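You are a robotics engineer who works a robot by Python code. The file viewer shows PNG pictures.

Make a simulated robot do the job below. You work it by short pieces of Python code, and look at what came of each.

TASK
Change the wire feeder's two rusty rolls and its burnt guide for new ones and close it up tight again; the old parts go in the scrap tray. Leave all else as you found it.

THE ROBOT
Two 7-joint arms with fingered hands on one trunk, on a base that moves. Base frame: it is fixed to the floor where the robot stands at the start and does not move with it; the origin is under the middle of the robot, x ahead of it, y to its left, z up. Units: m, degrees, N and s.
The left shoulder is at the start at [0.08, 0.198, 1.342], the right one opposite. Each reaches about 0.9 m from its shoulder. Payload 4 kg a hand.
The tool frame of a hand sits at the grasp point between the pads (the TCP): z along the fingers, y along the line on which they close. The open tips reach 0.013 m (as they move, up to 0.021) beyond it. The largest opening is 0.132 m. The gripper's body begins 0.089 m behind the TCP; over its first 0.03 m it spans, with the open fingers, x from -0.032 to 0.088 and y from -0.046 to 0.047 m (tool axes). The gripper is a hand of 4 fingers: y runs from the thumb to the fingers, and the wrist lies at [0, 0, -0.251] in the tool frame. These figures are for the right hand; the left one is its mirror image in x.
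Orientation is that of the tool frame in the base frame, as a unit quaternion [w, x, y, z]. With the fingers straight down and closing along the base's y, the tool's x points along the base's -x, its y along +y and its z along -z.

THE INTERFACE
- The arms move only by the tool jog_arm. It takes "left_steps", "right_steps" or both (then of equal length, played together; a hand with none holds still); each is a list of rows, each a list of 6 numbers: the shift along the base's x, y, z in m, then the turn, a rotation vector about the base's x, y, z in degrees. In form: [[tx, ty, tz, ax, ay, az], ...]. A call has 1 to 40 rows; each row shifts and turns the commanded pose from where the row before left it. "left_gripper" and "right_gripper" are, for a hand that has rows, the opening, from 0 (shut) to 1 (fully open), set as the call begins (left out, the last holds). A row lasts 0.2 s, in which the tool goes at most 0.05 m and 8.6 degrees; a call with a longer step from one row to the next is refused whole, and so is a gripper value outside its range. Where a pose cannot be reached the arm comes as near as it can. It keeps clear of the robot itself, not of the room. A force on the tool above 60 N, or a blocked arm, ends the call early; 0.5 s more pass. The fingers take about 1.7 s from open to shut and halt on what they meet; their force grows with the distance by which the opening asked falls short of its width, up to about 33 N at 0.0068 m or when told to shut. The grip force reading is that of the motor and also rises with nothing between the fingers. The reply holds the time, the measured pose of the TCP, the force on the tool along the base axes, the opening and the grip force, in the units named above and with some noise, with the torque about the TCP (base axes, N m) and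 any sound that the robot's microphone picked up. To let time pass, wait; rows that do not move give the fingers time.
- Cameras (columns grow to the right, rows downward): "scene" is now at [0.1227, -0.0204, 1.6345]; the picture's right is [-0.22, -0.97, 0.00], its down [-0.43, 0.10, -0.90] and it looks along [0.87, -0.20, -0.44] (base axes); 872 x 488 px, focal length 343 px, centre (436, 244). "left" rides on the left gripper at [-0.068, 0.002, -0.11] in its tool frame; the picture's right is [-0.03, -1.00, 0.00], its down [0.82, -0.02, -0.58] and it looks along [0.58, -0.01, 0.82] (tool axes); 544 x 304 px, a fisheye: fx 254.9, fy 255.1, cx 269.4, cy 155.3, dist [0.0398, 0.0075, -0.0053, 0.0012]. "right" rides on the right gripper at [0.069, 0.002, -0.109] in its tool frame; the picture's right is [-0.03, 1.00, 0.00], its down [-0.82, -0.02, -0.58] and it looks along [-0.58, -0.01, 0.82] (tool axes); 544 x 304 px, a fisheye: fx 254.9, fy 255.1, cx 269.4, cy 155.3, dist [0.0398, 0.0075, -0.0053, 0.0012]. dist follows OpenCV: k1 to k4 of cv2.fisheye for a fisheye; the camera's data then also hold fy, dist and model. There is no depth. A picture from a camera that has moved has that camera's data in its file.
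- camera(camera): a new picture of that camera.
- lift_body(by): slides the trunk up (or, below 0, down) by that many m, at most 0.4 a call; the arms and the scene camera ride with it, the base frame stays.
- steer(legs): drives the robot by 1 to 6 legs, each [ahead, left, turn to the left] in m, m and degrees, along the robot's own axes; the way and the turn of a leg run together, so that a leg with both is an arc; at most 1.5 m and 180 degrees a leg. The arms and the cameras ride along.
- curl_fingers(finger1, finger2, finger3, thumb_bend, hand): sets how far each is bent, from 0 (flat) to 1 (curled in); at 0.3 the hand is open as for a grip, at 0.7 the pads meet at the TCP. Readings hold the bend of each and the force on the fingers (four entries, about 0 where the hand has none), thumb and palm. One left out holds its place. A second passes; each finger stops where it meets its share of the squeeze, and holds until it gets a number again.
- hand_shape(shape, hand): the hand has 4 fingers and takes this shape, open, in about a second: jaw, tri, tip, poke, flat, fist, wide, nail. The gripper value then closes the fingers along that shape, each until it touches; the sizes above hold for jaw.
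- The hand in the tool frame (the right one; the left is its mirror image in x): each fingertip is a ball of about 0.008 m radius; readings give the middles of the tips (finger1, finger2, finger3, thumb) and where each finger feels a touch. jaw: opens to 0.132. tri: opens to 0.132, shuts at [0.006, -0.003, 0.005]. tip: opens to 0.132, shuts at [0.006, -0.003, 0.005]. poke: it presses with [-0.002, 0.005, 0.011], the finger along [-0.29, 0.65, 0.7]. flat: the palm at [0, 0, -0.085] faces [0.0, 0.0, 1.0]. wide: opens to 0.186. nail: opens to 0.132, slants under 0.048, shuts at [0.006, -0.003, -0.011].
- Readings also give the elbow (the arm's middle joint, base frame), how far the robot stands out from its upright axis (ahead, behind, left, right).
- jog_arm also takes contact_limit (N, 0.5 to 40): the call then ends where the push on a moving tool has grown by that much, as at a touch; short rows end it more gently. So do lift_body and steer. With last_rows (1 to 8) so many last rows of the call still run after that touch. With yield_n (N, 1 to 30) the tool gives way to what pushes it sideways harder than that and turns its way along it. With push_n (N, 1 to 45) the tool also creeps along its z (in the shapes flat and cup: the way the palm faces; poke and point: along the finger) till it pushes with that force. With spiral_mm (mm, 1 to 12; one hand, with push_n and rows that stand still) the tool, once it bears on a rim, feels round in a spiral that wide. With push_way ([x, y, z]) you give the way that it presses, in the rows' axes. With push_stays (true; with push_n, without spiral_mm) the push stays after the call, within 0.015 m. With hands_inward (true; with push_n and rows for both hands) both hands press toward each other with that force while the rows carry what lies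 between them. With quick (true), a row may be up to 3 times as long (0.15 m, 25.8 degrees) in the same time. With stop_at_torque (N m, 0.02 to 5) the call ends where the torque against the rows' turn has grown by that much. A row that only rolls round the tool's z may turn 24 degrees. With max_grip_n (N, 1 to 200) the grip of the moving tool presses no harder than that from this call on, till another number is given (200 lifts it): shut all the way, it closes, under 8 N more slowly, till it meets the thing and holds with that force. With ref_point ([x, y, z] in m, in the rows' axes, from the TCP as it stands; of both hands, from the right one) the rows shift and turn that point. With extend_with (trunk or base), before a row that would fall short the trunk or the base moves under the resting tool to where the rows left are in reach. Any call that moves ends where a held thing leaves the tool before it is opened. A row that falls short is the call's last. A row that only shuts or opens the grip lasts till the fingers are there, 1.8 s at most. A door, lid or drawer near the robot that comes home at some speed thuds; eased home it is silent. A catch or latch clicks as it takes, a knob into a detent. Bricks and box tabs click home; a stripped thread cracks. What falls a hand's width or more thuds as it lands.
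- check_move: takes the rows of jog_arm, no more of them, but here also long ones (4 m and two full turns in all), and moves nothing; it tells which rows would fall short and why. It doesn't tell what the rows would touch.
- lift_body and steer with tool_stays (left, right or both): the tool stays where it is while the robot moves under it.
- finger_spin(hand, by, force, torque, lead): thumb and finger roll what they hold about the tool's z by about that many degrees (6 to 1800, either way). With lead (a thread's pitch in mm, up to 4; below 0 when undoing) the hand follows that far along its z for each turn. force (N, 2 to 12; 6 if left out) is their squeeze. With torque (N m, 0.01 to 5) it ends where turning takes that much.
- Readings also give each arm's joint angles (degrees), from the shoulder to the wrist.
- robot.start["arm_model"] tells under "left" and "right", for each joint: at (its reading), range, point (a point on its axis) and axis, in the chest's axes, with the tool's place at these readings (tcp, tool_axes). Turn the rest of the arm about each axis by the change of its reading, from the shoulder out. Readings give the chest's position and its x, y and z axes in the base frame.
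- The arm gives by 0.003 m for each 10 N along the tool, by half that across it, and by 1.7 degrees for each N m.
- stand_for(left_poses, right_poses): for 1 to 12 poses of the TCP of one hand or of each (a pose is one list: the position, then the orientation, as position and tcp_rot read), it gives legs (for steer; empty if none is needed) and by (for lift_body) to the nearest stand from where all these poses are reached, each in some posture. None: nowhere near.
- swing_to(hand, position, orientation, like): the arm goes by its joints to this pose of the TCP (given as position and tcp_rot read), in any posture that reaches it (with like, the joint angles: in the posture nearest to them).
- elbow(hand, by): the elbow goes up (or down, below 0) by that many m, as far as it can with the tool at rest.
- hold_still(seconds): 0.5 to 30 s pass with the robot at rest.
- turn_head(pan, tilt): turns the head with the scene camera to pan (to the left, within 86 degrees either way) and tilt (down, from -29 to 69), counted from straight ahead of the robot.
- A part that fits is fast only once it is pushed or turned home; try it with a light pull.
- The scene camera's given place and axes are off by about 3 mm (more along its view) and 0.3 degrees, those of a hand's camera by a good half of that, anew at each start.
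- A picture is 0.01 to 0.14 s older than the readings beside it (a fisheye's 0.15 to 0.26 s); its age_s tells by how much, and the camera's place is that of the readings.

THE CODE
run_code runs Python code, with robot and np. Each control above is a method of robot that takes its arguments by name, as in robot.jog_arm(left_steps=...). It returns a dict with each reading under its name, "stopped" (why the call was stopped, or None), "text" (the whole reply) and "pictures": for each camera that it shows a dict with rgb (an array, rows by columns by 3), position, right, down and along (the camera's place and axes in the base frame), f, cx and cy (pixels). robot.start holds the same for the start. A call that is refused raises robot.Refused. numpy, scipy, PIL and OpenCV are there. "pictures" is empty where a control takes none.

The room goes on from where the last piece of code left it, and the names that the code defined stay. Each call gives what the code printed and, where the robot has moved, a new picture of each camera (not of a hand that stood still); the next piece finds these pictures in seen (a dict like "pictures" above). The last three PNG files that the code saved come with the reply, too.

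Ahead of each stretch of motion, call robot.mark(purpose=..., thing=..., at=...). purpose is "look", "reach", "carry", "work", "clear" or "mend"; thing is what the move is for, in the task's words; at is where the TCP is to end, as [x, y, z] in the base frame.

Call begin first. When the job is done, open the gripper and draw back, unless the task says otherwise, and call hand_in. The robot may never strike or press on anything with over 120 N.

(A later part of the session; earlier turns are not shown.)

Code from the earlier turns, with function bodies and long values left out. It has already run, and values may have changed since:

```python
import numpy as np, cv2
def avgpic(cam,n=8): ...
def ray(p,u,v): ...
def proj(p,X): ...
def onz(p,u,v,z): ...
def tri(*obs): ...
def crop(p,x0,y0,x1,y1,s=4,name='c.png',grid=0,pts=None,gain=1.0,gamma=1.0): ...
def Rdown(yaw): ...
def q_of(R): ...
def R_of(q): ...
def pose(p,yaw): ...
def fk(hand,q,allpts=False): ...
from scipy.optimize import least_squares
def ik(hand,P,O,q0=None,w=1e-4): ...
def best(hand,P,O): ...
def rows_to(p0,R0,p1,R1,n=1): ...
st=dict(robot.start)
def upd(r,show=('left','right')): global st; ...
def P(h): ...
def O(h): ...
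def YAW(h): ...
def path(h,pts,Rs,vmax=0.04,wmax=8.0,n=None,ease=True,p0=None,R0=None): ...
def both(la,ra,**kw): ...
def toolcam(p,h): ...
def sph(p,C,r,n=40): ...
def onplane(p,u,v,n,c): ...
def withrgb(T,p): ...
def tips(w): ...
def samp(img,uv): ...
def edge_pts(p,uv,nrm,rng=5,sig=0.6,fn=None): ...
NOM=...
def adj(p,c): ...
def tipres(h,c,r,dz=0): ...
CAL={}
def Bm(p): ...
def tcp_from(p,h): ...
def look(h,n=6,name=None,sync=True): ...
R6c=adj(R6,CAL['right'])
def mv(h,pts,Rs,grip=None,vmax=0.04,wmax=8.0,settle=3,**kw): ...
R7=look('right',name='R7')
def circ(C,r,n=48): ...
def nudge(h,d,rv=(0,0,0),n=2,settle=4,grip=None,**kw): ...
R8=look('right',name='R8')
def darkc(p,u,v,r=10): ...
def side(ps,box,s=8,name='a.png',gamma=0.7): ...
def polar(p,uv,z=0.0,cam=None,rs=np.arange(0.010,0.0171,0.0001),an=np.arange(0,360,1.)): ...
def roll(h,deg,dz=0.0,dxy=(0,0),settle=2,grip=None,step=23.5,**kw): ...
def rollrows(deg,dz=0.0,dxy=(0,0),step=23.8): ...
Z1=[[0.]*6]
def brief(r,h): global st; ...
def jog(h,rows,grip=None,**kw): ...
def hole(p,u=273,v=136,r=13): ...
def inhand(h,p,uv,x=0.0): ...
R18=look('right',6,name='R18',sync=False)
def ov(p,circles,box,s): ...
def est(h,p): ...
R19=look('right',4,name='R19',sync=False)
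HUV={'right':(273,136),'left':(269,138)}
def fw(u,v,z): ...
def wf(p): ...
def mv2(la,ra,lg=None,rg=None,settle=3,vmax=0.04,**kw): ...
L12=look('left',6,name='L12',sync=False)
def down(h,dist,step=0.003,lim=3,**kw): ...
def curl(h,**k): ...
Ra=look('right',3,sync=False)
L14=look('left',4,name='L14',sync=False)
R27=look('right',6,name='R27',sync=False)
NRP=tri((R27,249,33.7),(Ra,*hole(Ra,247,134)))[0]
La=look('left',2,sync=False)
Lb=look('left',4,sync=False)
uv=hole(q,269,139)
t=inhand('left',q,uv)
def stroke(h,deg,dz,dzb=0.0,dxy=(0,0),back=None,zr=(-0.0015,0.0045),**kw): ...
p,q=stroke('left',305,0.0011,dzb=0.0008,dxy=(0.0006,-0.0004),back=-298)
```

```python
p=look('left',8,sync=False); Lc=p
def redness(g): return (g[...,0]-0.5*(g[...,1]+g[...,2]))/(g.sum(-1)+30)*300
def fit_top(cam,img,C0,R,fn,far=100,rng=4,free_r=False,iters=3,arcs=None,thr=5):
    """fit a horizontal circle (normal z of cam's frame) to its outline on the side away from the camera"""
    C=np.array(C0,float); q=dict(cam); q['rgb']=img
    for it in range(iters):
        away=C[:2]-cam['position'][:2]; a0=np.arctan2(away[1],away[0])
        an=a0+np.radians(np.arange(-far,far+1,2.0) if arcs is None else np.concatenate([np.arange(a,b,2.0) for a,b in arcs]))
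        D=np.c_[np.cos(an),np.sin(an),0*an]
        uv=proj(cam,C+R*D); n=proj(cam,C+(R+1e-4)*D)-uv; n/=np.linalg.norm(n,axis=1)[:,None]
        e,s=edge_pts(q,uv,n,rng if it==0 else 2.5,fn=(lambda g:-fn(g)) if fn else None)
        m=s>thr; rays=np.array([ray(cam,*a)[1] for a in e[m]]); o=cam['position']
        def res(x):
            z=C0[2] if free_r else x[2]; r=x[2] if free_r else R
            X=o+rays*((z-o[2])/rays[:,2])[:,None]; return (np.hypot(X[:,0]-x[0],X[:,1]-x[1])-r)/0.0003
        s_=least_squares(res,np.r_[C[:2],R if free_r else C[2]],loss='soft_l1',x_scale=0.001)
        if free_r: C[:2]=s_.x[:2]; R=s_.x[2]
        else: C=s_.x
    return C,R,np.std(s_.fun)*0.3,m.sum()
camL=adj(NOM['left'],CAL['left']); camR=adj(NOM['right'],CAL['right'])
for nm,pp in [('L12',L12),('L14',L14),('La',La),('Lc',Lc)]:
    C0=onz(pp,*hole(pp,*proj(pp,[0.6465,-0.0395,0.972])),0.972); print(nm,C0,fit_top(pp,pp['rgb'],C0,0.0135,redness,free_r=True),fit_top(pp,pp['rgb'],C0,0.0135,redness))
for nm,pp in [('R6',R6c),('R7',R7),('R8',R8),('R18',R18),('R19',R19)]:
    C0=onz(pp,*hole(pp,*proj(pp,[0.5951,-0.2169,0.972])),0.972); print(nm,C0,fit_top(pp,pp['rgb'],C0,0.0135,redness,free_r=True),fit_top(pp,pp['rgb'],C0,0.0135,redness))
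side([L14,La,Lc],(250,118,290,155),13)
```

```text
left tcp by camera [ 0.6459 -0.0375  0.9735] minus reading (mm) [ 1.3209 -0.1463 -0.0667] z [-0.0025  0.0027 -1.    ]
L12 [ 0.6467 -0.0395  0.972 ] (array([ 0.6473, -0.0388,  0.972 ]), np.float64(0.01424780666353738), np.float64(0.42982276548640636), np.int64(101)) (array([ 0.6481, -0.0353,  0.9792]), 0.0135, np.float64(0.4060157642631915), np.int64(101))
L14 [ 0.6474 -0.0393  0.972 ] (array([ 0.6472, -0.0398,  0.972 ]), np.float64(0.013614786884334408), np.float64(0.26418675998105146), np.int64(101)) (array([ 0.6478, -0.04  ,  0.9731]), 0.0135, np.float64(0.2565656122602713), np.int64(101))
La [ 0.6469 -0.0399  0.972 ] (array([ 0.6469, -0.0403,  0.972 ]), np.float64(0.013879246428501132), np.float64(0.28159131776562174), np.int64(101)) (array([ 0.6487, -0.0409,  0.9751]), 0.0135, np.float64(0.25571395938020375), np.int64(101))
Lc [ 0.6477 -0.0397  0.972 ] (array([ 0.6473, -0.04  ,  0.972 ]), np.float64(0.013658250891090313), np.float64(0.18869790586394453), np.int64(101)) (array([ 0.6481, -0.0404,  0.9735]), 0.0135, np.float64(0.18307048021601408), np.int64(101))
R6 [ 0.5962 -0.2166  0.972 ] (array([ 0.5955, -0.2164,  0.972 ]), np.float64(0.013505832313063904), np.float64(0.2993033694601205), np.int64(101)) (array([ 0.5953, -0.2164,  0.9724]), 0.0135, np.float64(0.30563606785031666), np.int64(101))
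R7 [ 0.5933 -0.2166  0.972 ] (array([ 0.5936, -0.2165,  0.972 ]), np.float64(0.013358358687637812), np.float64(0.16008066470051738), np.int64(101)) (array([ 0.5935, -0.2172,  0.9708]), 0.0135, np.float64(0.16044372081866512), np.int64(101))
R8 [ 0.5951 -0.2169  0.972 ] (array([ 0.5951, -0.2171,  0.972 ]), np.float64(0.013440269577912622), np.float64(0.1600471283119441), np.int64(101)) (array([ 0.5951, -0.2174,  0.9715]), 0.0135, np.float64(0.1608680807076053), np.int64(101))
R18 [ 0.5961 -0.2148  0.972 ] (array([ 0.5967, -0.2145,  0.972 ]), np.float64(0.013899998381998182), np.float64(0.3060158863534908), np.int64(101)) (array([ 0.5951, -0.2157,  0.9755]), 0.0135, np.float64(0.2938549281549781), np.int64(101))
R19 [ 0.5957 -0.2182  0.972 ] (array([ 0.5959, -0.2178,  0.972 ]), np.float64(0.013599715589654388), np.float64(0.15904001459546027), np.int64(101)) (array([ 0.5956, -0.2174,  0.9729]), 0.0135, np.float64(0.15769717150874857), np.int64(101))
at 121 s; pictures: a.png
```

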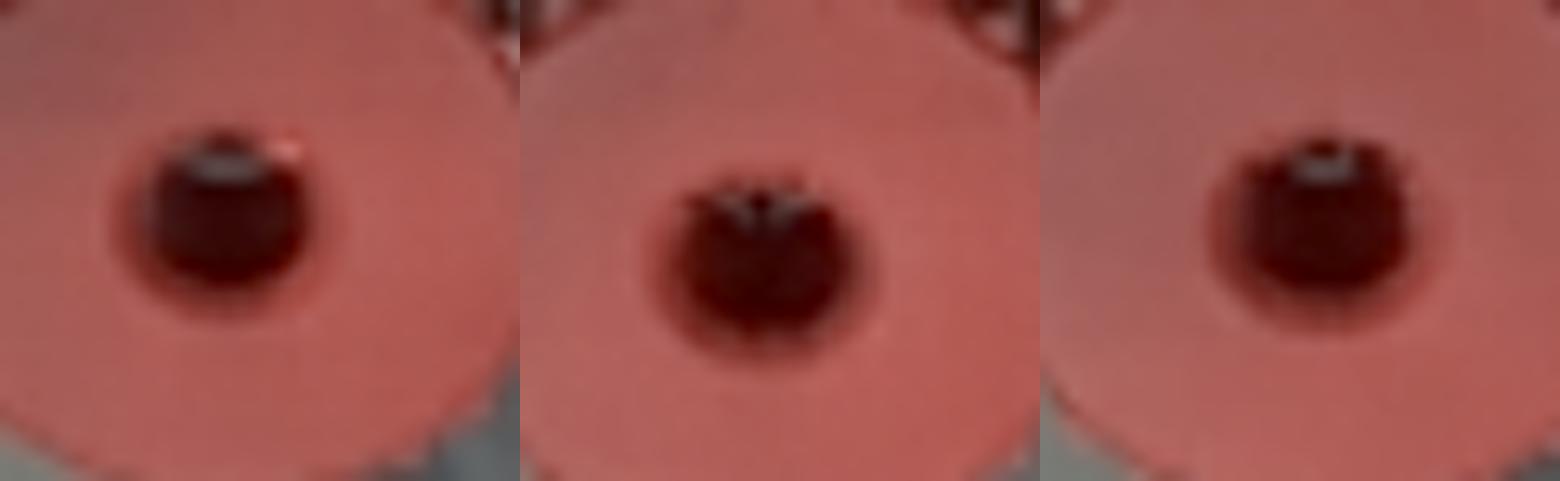

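```python
nL=np.array([0.6468,-0.0397,0.972])
est('left',Lc); Rl=O('left'); ex=Rl.apply([1,0,0]); ey=Rl.apply([0,1,0])
t=onplane(camL,*hole(Lc,271,135),[0,0,1],0.0015); print(t)
d=ex*(t[0]+0.018)+ey*t[1]; d[2]=0; print(d)
robot.mark(purpose="mend",thing="left cover nut",at=list(map(float,P('left')+d)))
rows=Z1+[list(map(float,np.r_[d*k,0,0,0])) for k in (0.15,0.35,0.35,0.15)]+Z1*3
jog('left',rows,grip=0.3)
Ld=look('left',4,sync=False); uv=hole(Ld,*proj(camL,[-0.018,0,0.0015])); print(uv,onplane(camL,*uv,[0,0,1],(Ld['tcp'][2]+P('left')[2])/2-0.972))
crop(Ld,190,50,350,200,6,'a.png',10,gamma=0.7)
```

```text
[-0.0025 -0.0012  0.0015]
[-0.0145  0.0056  0.    ]
t 122.9 p [0.6311, -0.0335, 0.975] F [-0.16, -0.16, 0.3] T [-0.02, 0.0, -0.01] w 0.0383 gf 0.1 j7 -145.4 []
left tcp by camera [ 0.6313 -0.0332  0.9734] minus reading (mm) [ 0.1841  0.2532 -1.6029] z [-0.0016  0.0035 -1.    ]
(np.float64(267.71920615762986), np.float64(108.00212921002893)) [-0.017   0.0007  0.0022]
at 123 s; pictures: scene, left, a.png
```

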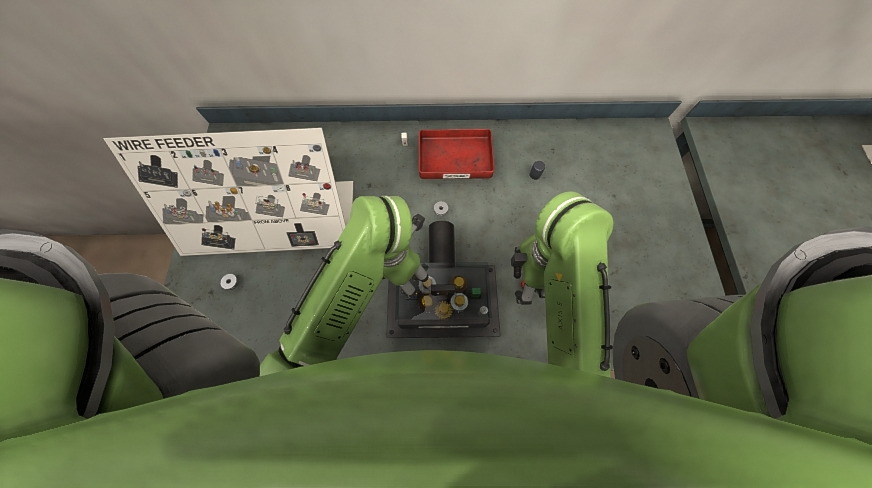

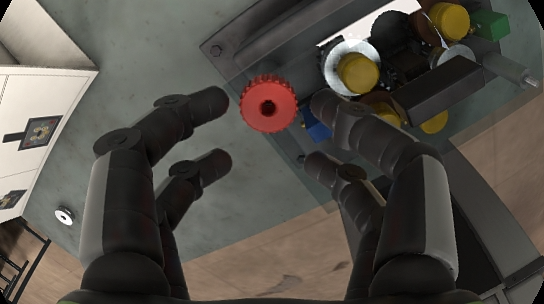

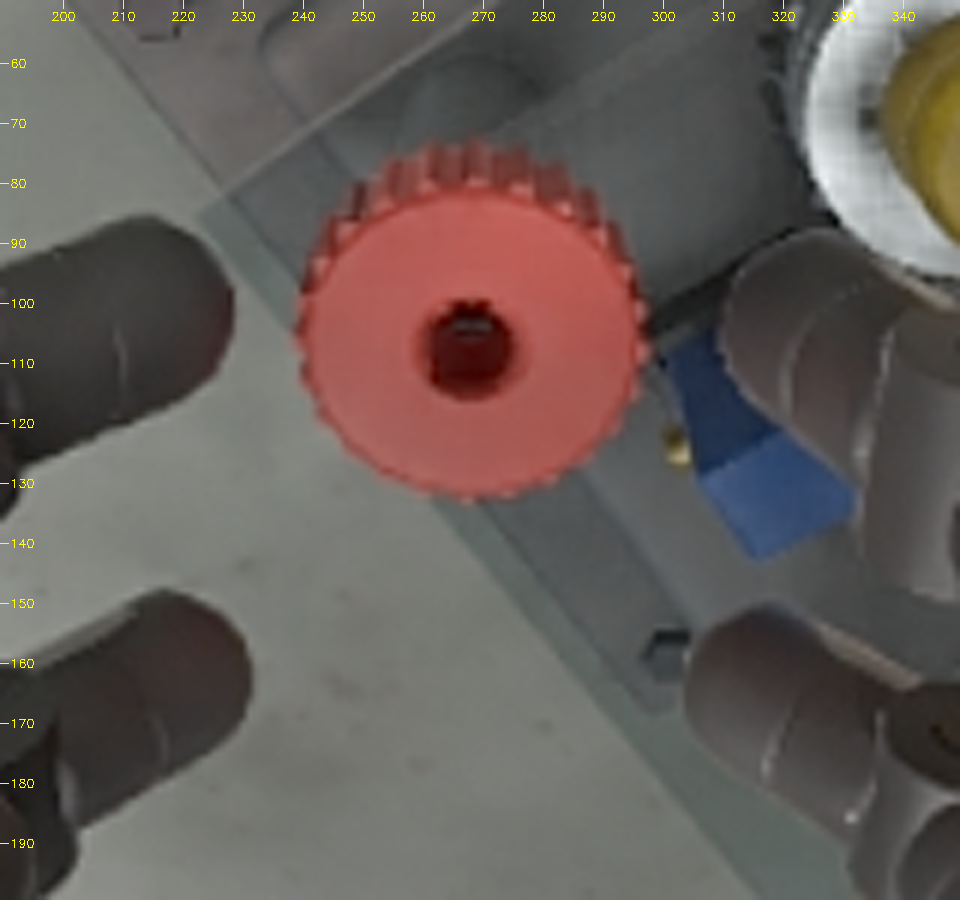

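```python
robot.mark(purpose="work",thing="left cover nut",at=[0.6465,-0.0395,0.98])
def fing(h,r=None): print('   ',st[h+'_fingertips'],st[h+'_finger forces'],[l for l in (r['text'] if r else st['text']).split('\n') if l.startswith(h+'_touch')])
r=jog('left',[[-0.0006,0.0009,-0.001,0,0,0]]+Z1*3,grip=0.0,max_grip_n=22); fing('left',r)
Le=look('left',4,sync=False)
def refp(h,t): 
    v=O(h).apply(t); return [float(v[0]),float(v[1]),0.0]
def tau(h,t):
    v=O(h).apply(t); F=np.array(st[h+'_ft_force']); return st[h+'_ft_torque'][2]-(v[0]*F[1]-v[1]*F[0])
TP=np.array([-0.018,0,0.005])
for i in range(4):
    r=jog('left',[[0,0,0,0,0,3.0]],ref_point=refp('left',TP)); print('  yaw %.1f torque about nut %.3f'%(YAW('left'),tau('left',TP)))
fing('left',r)
Lf=look('left',4,sync=False)
side([Le,Lf],(200,60,340,190),5)
```

```text
t 124.3 p [0.6283, -0.0322, 0.9746] F [-0.09, -0.21, 0.1] T [0.01, 0.01, 0.01] w 0.0176 gf 0.1 j7 -145.4 []
    [[-0.0179, 0.0212, 0.006], [0.0181, 0.0115, 0.006], [0.0178, -0.0108, 0.005], [-0.0183, -0.0196, 0.0054]] [0.7, 0.0, 0.1, 0.1, 0.5, 0.0] ['left_touch: [[-0.0176, 0.0128, 0.0062], -, -, [-0.0183, -0.0126, 0.0049]]']
left tcp by camera [ 0.6293 -0.0314  0.9745] minus reading (mm) [ 0.9659  0.7948 -0.0818] z [-0.0018  0.0037 -1.    ]
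t 125.6 p [0.6295, -0.0326, 0.9726] F [-2.3, -0.9, -1.1] T [-0.01, 0.08, -0.02] w 0.0155 gf 22.0 j7 -142.5 []
  yaw -22.4 torque about nut 0.011
t 126.1 p [0.6298, -0.0332, 0.9728] F [-3.6, 0.9, 0.0] T [0.03, 0.08, -0.06] w 0.0155 gf 21.5 j7 -139.7 []
  yaw -19.5 torque about nut -0.054
t 126.5 p [0.6292, -0.0347, 0.9724] F [-3.3, 0.7, -0.5] T [-0.01, 0.07, -0.05] w 0.0155 gf 21.9 j7 -136.5 []
  yaw -16.6 torque about nut -0.045
t 127.1 p [0.6293, -0.0352, 0.9724] F [-2.4, 1.6, 0.2] T [0.03, 0.05, -0.05] w 0.0155 gf 22.0 j7 -133.7 []
  yaw -13.3 torque about nut -0.068
    [[-0.0176, 0.0186, 0.0049], [0.0174, 0.0044, 0.0042], [0.0184, -0.005, 0.0027], [-0.0187, -0.0185, 0.004]] [20.0, 0.0, 0.0, 0.0, 19.4, 0.0] ['left_touch: [[-0.0187, 0.013, 0.0054], -, -, [-0.0179, -0.0139, 0.0043]]']
left tcp by camera [ 0.6302 -0.0352  0.9728] minus reading (mm) [ 0.9243 -0.03    0.4256] z [-0.0026 -0.0035 -1.    ]
at 127 s; pictures: scene, left, a.png
```

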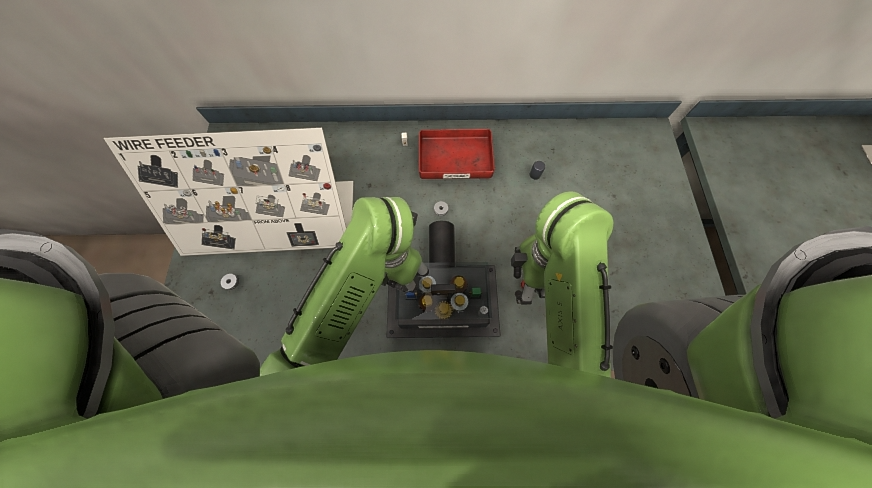

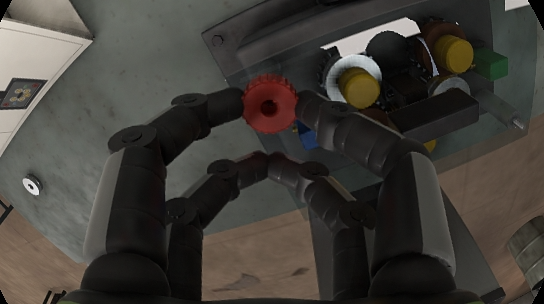

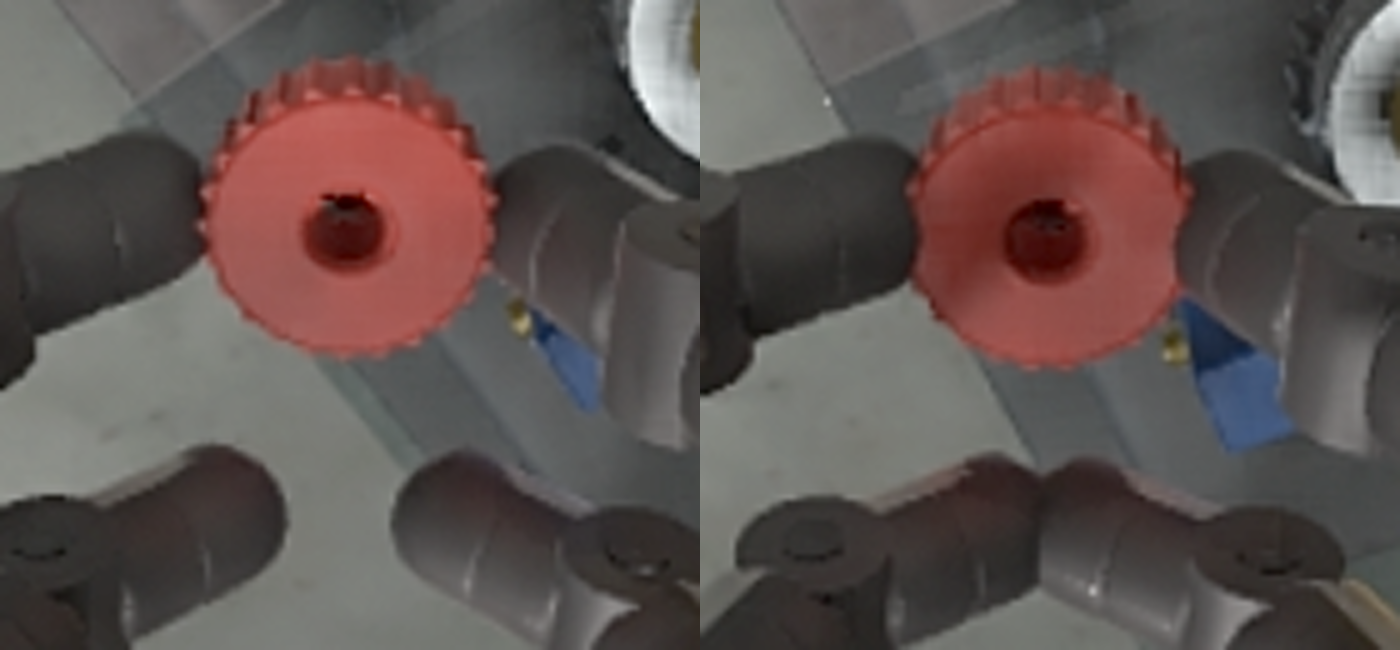

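```python
rows=[[0,0,0.00003,0,0,a] for a in (6,12,12,7.5)]+Z1*2
r=jog('left',rows,ref_point=refp('left',TP)); print('  yaw %.1f torque about nut %.3f'%(YAW('left'),tau('left',TP))); fing('left',r)
Lg=look('left',4,sync=False)
side([Lf,Lg],(225,65,315,145),8)
```

```text
Traceback (most recent call last):
  File "code56", line 3, in <module>
    r=jog('left',rows,ref_point=refp('left',TP)); print('  yaw %.1f torque about nut %.3f'%(YAW('left'),tau('left',TP))); fing('left',r)
  File "code31", line 18, in jog
    return brief(robot.jog_arm(**a,**kw),h)
                 ~~~~~~~~~~~~~^^^^^^^^^^
Refused: row 2 steps farther than a row can; nothing moved
at 127 s; pictures: scene
```

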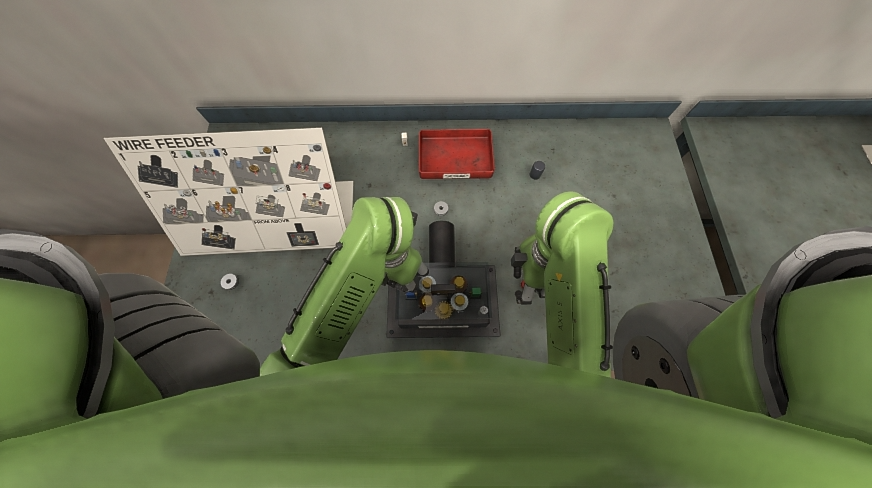

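```python
rows=[[0,0,0.00003,0,0,7.5]]*5+Z1*2
r=jog('left',rows,ref_point=refp('left',TP)); print('  yaw %.1f torque about nut %.3f'%(YAW('left'),tau('left',TP))); fing('left',r)
Lg=look('left',4,sync=False)
side([Lf,Lg],(225,65,315,145),8)
```

```text
t 128.5 p [0.6306, -0.0465, 0.9739] F [-2.38, -0.84, -0.46] T [-0.01, 0.06, 0.01] w 0.0157 gf 21.7 j7 -98.3 []
  yaw 24.1 torque about nut -0.006
    [[-0.0176, 0.0186, 0.0049], [0.0174, 0.0044, 0.0042], [0.0184, -0.005, 0.0027], [-0.0187, -0.0185, 0.004]] [20.8, 0.0, 0.1, 0.1, 19.2, 0.0] ['left_touch: [[-0.019, 0.0135, 0.0053], -, -, [-0.0175, -0.0131, 0.0036]]']
left tcp by camera [ 0.6316 -0.0463  0.9734] minus reading (mm) [ 1.042   0.2089 -0.5445] z [-0.007  -0.0006 -1.    ]
at 129 s; pictures: scene, left, a.png
```

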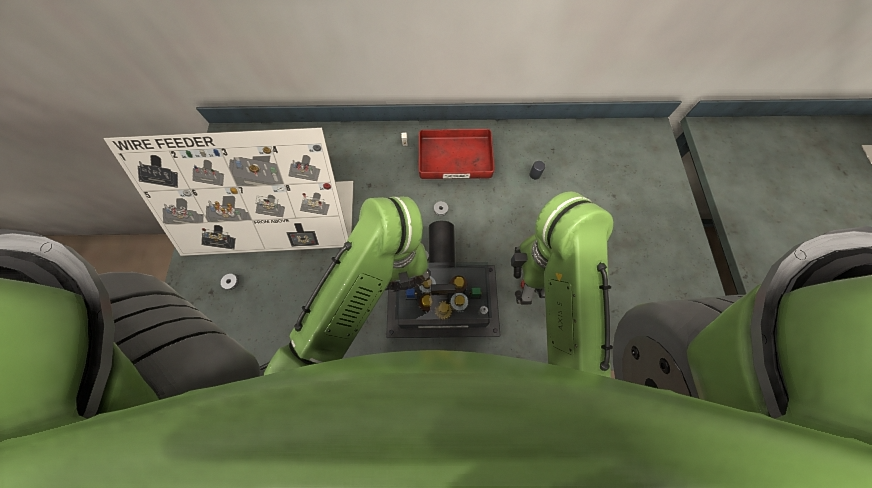

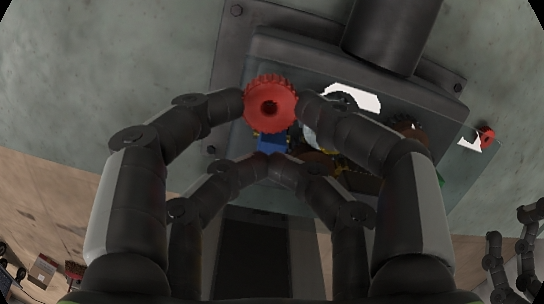

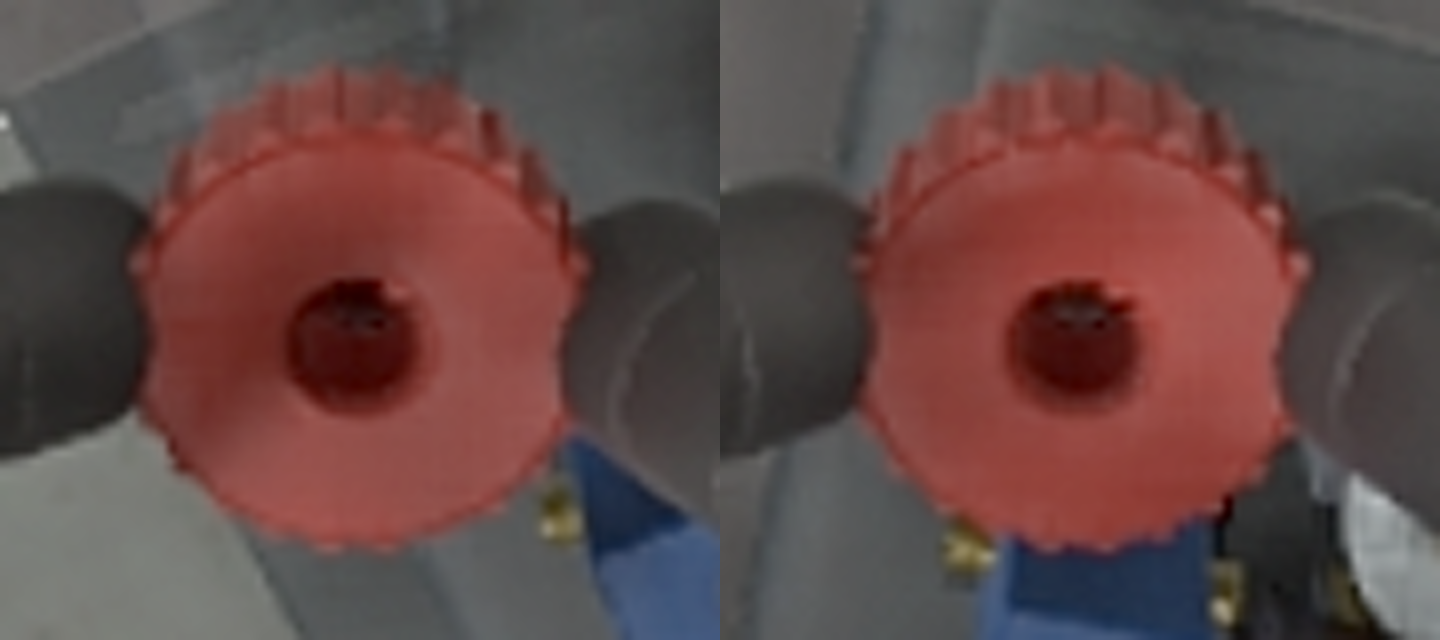

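```python
def orbit(deg,dz=0.0,dxy=(0,0),step=20.0,bump=0.0):
    N=int(np.ceil(abs(deg)/step))+2; w=np.ones(N); w[0]=w[-1]=0.35; w[1]=w[-2]=0.7; w/=w.sum()
    s=np.r_[0,np.cumsum(w)]; zb=bump*np.clip(np.minimum(s,1-s)/0.15,0,1)
    return [list(map(float,[dxy[0]*k,dxy[1]*k,dz*k+b,0,0,deg*k])) for k,b in zip(w,np.diff(zb))]
r=jog('left',orbit(250,0.0009,(-0.0003,-0.0001),18)+Z1*3,ref_point=refp('left',TP),quick=True); print('  yaw %.1f torque about nut %.3f'%(YAW('left'),tau('left',TP))); fing('left',r)
Lh=look('left',4,sync=False); print(st['chest position'])
side([Lg,Lh],(225,65,315,145),8)
```

```text
t 133.5 p [0.6449, -0.0207, 0.9749] F [-0.64, 0.65, -0.42] T [0.02, 0.01, -0.02] w 0.0157 gf 22.0 j7 137.2 []
  yaw -85.9 torque about nut -0.024
    [[-0.0185, 0.0175, 0.0047], [0.0174, 0.0044, 0.0042], [0.0184, -0.005, 0.0027], [-0.0187, -0.0185, 0.004]] [20.4, 0.0, 0.1, 0.1, 20.2, 0.0] ['left_touch: [[-0.0189, 0.0132, 0.005], -, -, [-0.0176, -0.0127, 0.0035]]']
left tcp by camera [ 0.646  -0.0204  0.9734] minus reading (mm) [ 1.1036  0.322  -1.4878] z [-0.0034  0.0057 -1.    ]
[0.3715, -0.1575, 1.4268]
at 134 s; pictures: scene, left, a.png
```

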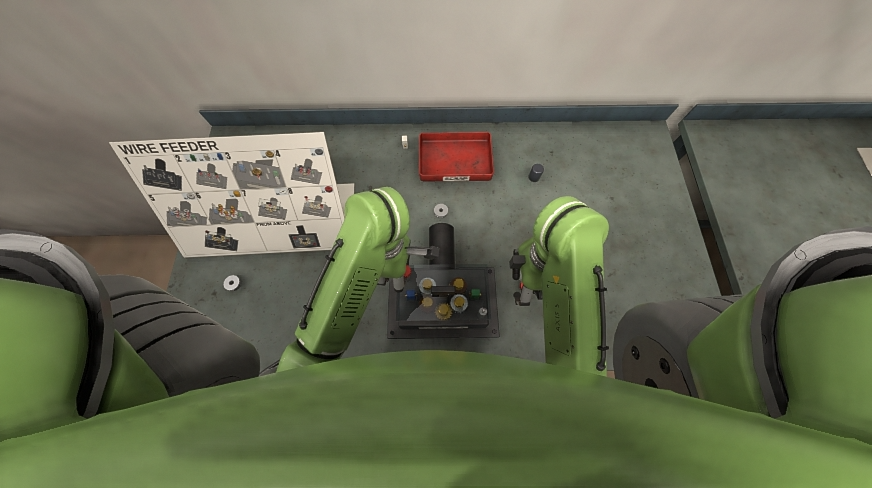

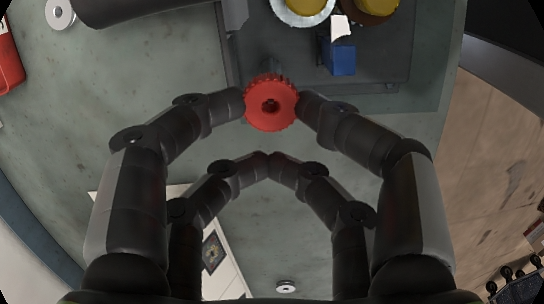

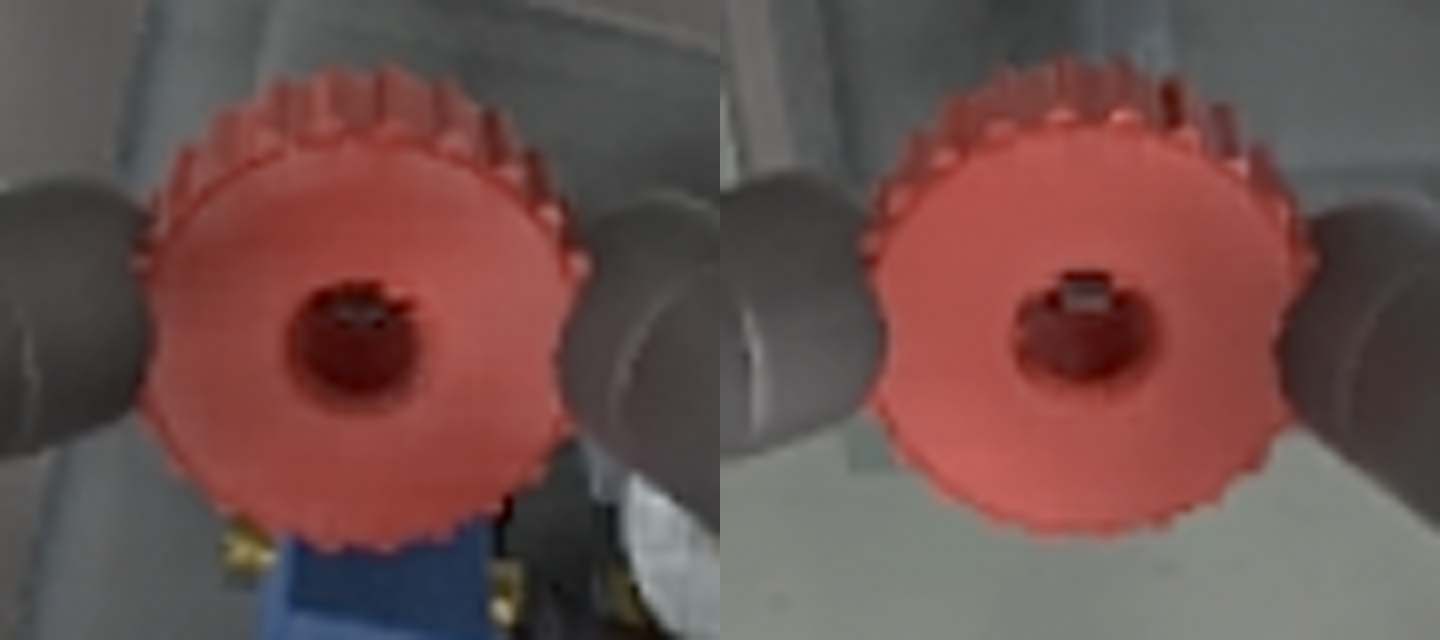

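```python
CAM={'left':camL,'right':camR}; TPP={'left':np.array([-0.018,0,0.005]),'right':np.array([0.018,0,0.005])}
def nut_in_hand(h,p,ztop):
    zt_=(p['tcp'][2]+P(h)[2])/2-ztop
    uv=hole(p,*proj(CAM[h],[TPP[h][0],0,zt_])); return uv,onplane(CAM[h],*uv,[0,0,1],zt_)
def pstroke(h,deg,dz,ztop,dzb=0.0,back=None,**kw):
    r=jog(h,Z1+orbit(-deg if back is None else back,dzb,step=23,bump=0.006)+Z1*3,grip=0.28,ref_point=refp(h,TPP[h]),quick=True)
    p=look(h,2,sync=False); uv,t=nut_in_hand(h,p,ztop); print('   open:',np.round(uv,1),t,'chest',st['chest position'][2])
    if r['stopped'] or np.linalg.norm(r[h+'_mean force'])>2 or abs(t[1])>0.003 or abs(t[0]-TPP[h][0])>0.003 or not -0.002<t[2]<0.004: raise RuntimeError('check')
    r=jog(h,Z1*2+orbit(deg,dz,step=20)+Z1*3,grip=0.0,ref_point=refp(h,TPP[h]),quick=True,**kw); fing(h,r)
    q=look(h,2,sync=False); uv,t=nut_in_hand(h,q,ztop+np.sign(deg)*0.0009); print('   shut:',np.round(uv,1),t,'chest',st['chest position'][2],'torque %.3f'%tau(h,TPP[h]))
    return r,p,q
r,p,q=pstroke('left',305,0.0016,0.9729,dzb=0.0,back=-298)
side([Lh,p,q],(225,65,315,145),6)
```

```text
t 138.9 p [0.6295, -0.0328, 0.9753] F [0.18, -0.04, 0.14] T [0.04, 0.02, 0.0] w 0.0375 gf 0.1 j7 -142.5 []
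left tcp by camera [ 0.6307 -0.0321  0.9747] minus reading (mm) [ 1.2394  0.7044 -0.6201] z [ 0.0009  0.0014 -1.    ]
   open: [268.8 105. ] [-0.0187  0.0003  0.0021] chest 1.4209
t 145.0 p [0.6435, -0.0229, 0.9777] F [0.61, 0.89, -1.15] T [0.09, -0.01, 0.0] w 0.0146 gf 21.7 j7 142.6 []
    [[-0.0185, 0.0179, 0.006], [0.0175, 0.0032, 0.0049], [0.0178, -0.0062, 0.0036], [-0.0184, -0.0184, 0.0039]] [20.1, 0.0, 0.0, 0.1, 18.6, 0.1] ['left_touch: [[-0.0179, 0.0129, 0.0042], -, -, [-0.0175, -0.0131, 0.0033]]']
left tcp by camera [ 0.6435 -0.023   0.9764] minus reading (mm) [-0.0362 -0.1066 -1.2726] z [-0.0015  0.0046 -1.    ]
   shut: [270.7 107.4] [-0.0169 -0.0007  0.0033] chest 1.4307 torque -0.039
at 145 s; pictures: scene, left, a.png
```

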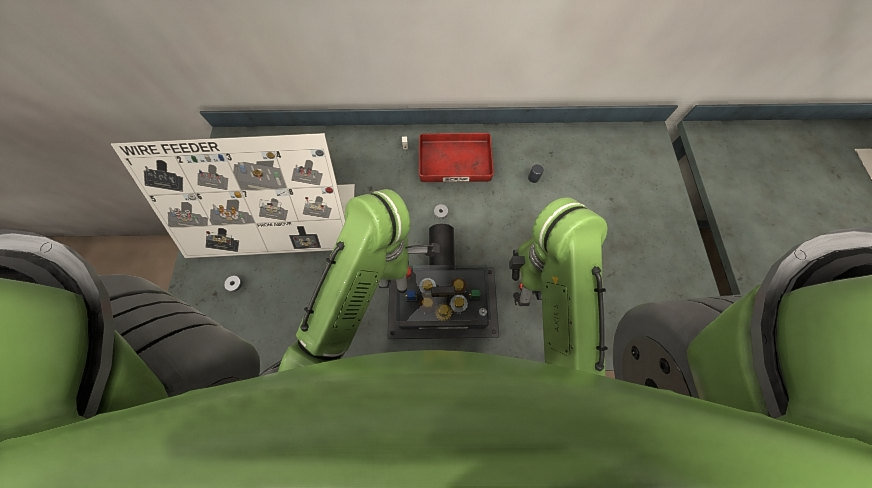

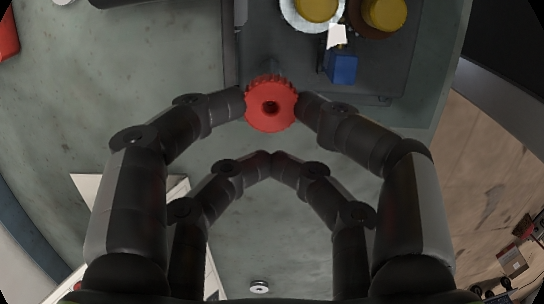

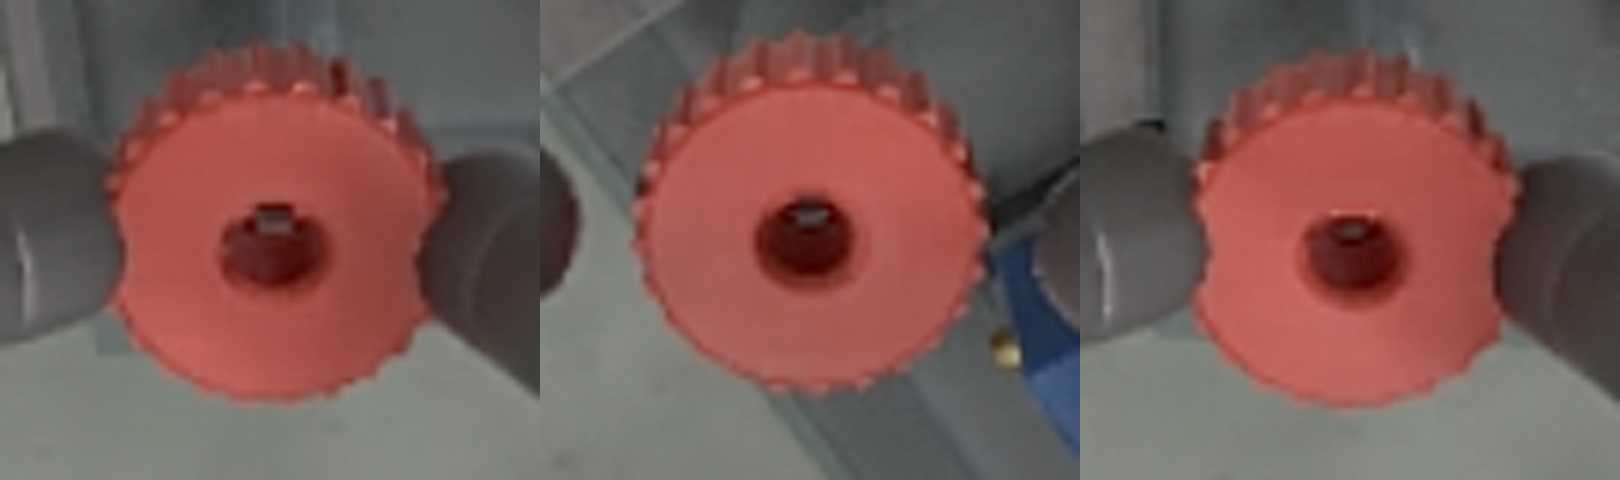

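```python
zt_=0.9740
for k in range(4):
    r,p,q=pstroke('left',305,0.0022,zt_,dzb=-0.0011); zt_+=0.0010
    if r['left_mean force'][2]>-1.2: break
print(k,zt_)
side([p,q],(225,65,315,145),6)
```

```text
t 150.7 p [0.6306, -0.0335, 0.9758] F [0.12, 0.06, 0.13] T [0.01, -0.03, -0.01] w 0.0375 gf 0.1 j7 -142.8 []
left tcp by camera [ 0.6296 -0.0323  0.9747] minus reading (mm) [-0.9956  1.2047 -1.1186] z [-0.0015 -0.0005 -1.    ]
   open: [267.6 105.9] [-0.0186  0.0008  0.0012] chest 1.4249
t 156.0 p [0.6422, -0.0237, 0.9761] F [0.51, -2.93, -1.94] T [0.07, -0.03, -0.04] w 0.0134 gf 22.0 j7 144.2 []
    [[-0.0185, 0.0184, 0.0058], [0.0181, 0.0052, 0.0059], [0.0182, -0.0054, 0.0049], [-0.0189, -0.0163, 0.0045]] [20.2, 0.0, 0.0, 0.1, 19.8, 0.1] ['left_touch: [[-0.0179, 0.0133, 0.0047], -, -, [-0.0186, -0.0136, 0.0045]]']
left tcp by camera [ 0.6435 -0.023   0.975 ] minus reading (mm) [ 1.2693  0.7207 -1.1482] z [-0.0046  0.0042 -1.    ]
   shut: [269.5 111. ] [-0.0162 -0.0001  0.0006] chest 1.4324 torque -0.052
t 161.6 p [0.6297, -0.0327, 0.977] F [0.02, -0.24, -0.04] T [-0.03, -0.01, 0.0] w 0.0375 gf 0.0 j7 -142.3 []
left tcp by camera [ 0.632  -0.0321  0.9764] minus reading (mm) [ 2.273   0.5599 -0.5583] z [-0.0022 -0.0037 -1.    ]
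   open: [268.  107.8] [-0.0174  0.0006  0.0017] chest 1.4255
t 167.7 p [0.644, -0.0216, 0.9749] F [-1.41, -0.15, -0.81] T [0.12, 0.01, -0.07] w 0.0137 gf 22.1 j7 142.2 []
    [[-0.018, 0.0174, 0.0047], [0.0182, 0.0024, 0.0046], [0.0182, -0.0057, 0.0043], [-0.018, -0.018, 0.004]] [20.0, 0.0, 0.0, 0.0, 21.3, 0.0] ['left_touch: [[-0.0175, 0.0127, 0.0042], -, -, [-0.0182, -0.0125, 0.0036]]']
left tcp by camera [ 0.6435 -0.0224  0.9734] minus reading (mm) [-0.4743 -0.8475 -1.5448] z [-0.004   0.0044 -1.    ]
   shut: [270.  109.5] [-0.0181 -0.0003 -0.0018] chest 1.4329 torque -0.044
1 0.976
at 168 s; pictures: scene, a.png
```

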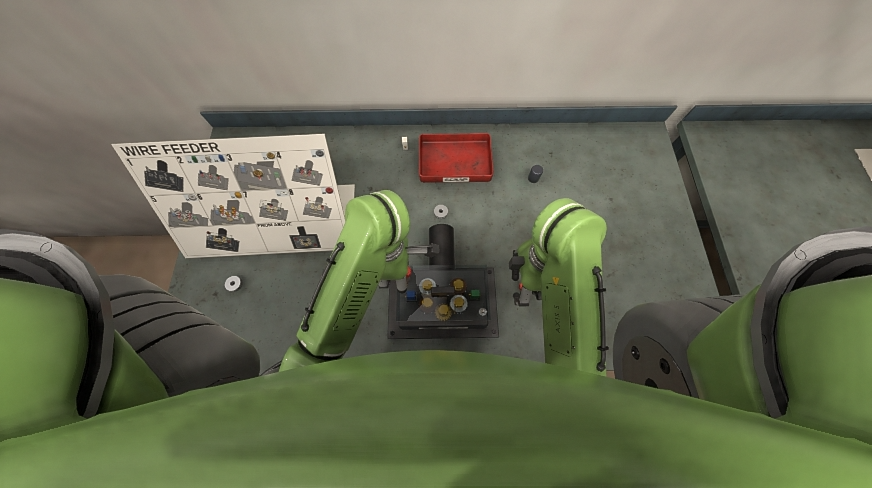

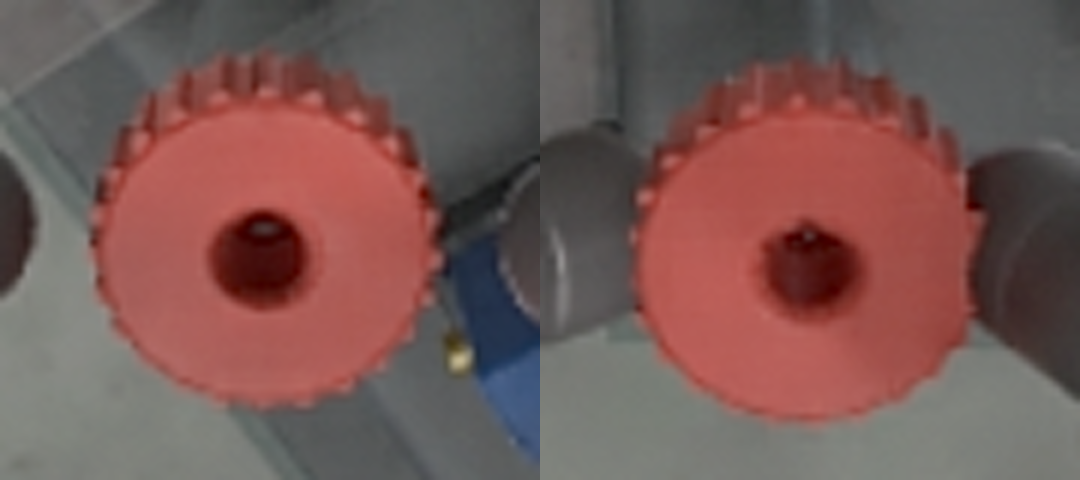

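```python
r=jog('left',[[0,0,0.0012,0,0,0]]*2+Z1*3)
if r['left_mean force'][2]<-1.5:
    r,p,q=pstroke('left',305,0.003,zt_,dzb=-0.0015); zt_+=0.001
    side([p,q],(225,65,315,145),6)
```

```text
t 168.8 p [0.6438, -0.0209, 0.9785] F [-1.04, -0.6, -15.28] T [0.3, 0.05, -0.02] w 0.0136 gf 22.0 j7 141.4 []
t 175.7 p [0.6302, -0.0316, 0.9793] F [-0.09, 0.22, 0.06] T [-0.01, 0.03, 0.0] w 0.0381 gf 0.1 j7 -142.0 []
left tcp by camera [ 0.6317 -0.0315  0.9784] minus reading (mm) [ 1.4878  0.1357 -0.9383] z [-0.0027 -0.0042 -1.    ]
   open: [268.5 104.4] [-0.0187  0.0004  0.0028] chest 1.4281
t 181.1 p [0.6442, -0.0225, 0.9779] F [0.5, 0.27, -2.61] T [0.04, -0.03, -0.03] w 0.014 gf 21.7 j7 142.4 []
    [[-0.018, 0.0171, 0.0045], [0.0176, 0.0057, 0.0039], [0.0179, -0.0037, 0.0039], [-0.0172, -0.0183, 0.0051]] [20.4, 0.0, 0.1, 0.0, 19.8, 0.0] ['left_touch: [[-0.0183, 0.0132, 0.0056], -, -, [-0.0195, -0.0146, 0.0053]]']
left tcp by camera [ 0.6447 -0.0218  0.976 ] minus reading (mm) [ 0.4679  0.7423 -1.9239] z [ 0.0001 -0.0018 -1.    ]
   shut: [270.5 106.7] [-0.0187 -0.0005  0.    ] chest 1.4327 torque -0.050
at 181 s; pictures: scene, right, left, a.png
```

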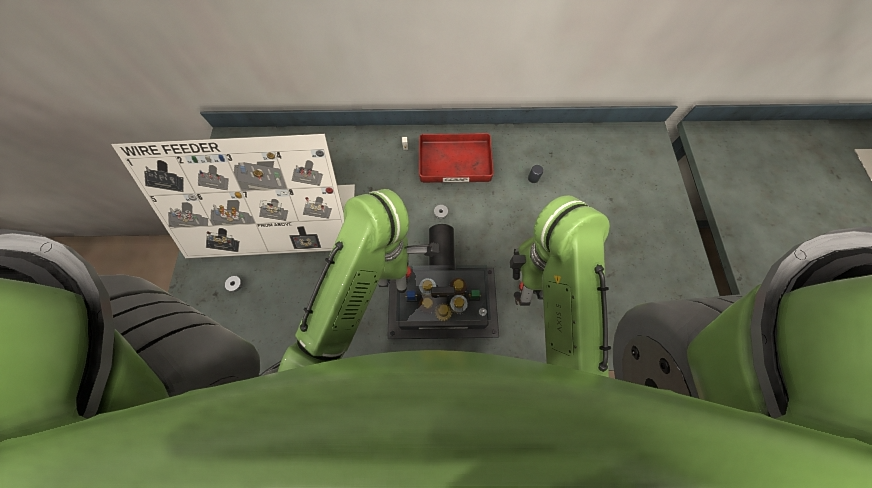

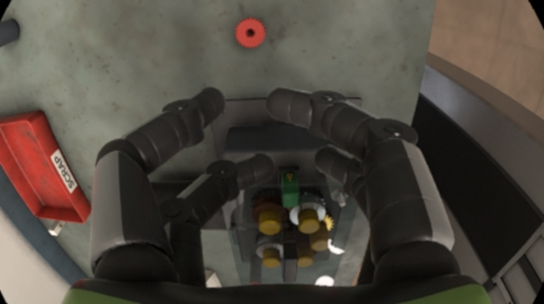

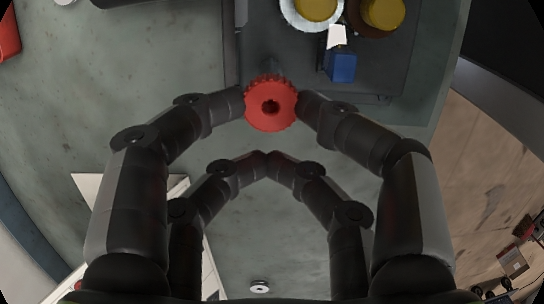

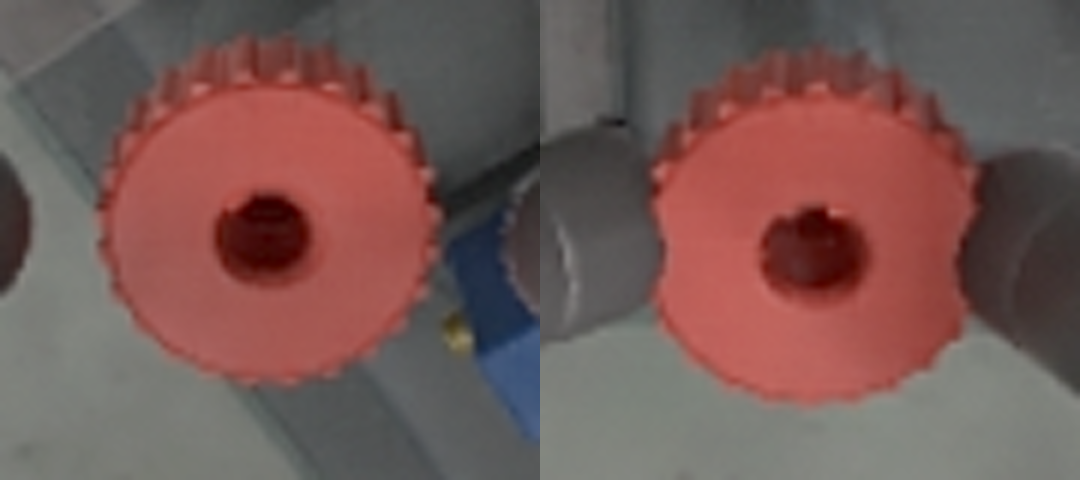

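```python
r,p,q=pstroke('left',305,0.0025,zt_,dzb=-0.0015); zt_+=0.001
side([p,q],(225,65,315,145),6)
```

```text
t 186.2 p [0.6295, -0.0336, 0.9796] F [-0.01, 0.03, 0.04] T [-0.05, -0.01, -0.02] w 0.0364 gf 0.1 j7 -142.5 []
left tcp by camera [ 0.63   -0.0327  0.9788] minus reading (mm) [ 0.4878  0.9046 -0.7796] z [-0.0038 -0.0007 -1.    ]
   open: [265.2 105.7] [-0.0182  0.0019  0.0022] chest 1.4248
t 192.5 p [0.6433, -0.0219, 0.9841] F [-0.03, -0.07, 0.16] T [0.01, 0.04, -0.03] w 0.0131 gf 22.2 j7 142.2 []
    [[-0.0186, 0.0184, 0.0053], [0.018, 0.0056, 0.0046], [0.0179, -0.0034, 0.004], [-0.0187, -0.0157, 0.0037]] [21.6, 0.1, 0.0, 0.0, 22.1, 0.0] ['left_touch: [[-0.0181, 0.0138, 0.0042], -, -, [-0.0174, -0.0124, 0.0052]]']
left tcp by camera [ 0.6436 -0.0219  0.9846] minus reading (mm) [ 0.2611 -0.0075  0.4893] z [ 0.0007 -0.     -1.    ]
   shut: [267.  106.8] [-0.0158  0.0011  0.0064] chest 1.4326 torque -0.031
at 193 s; pictures: scene, left, a.png
```

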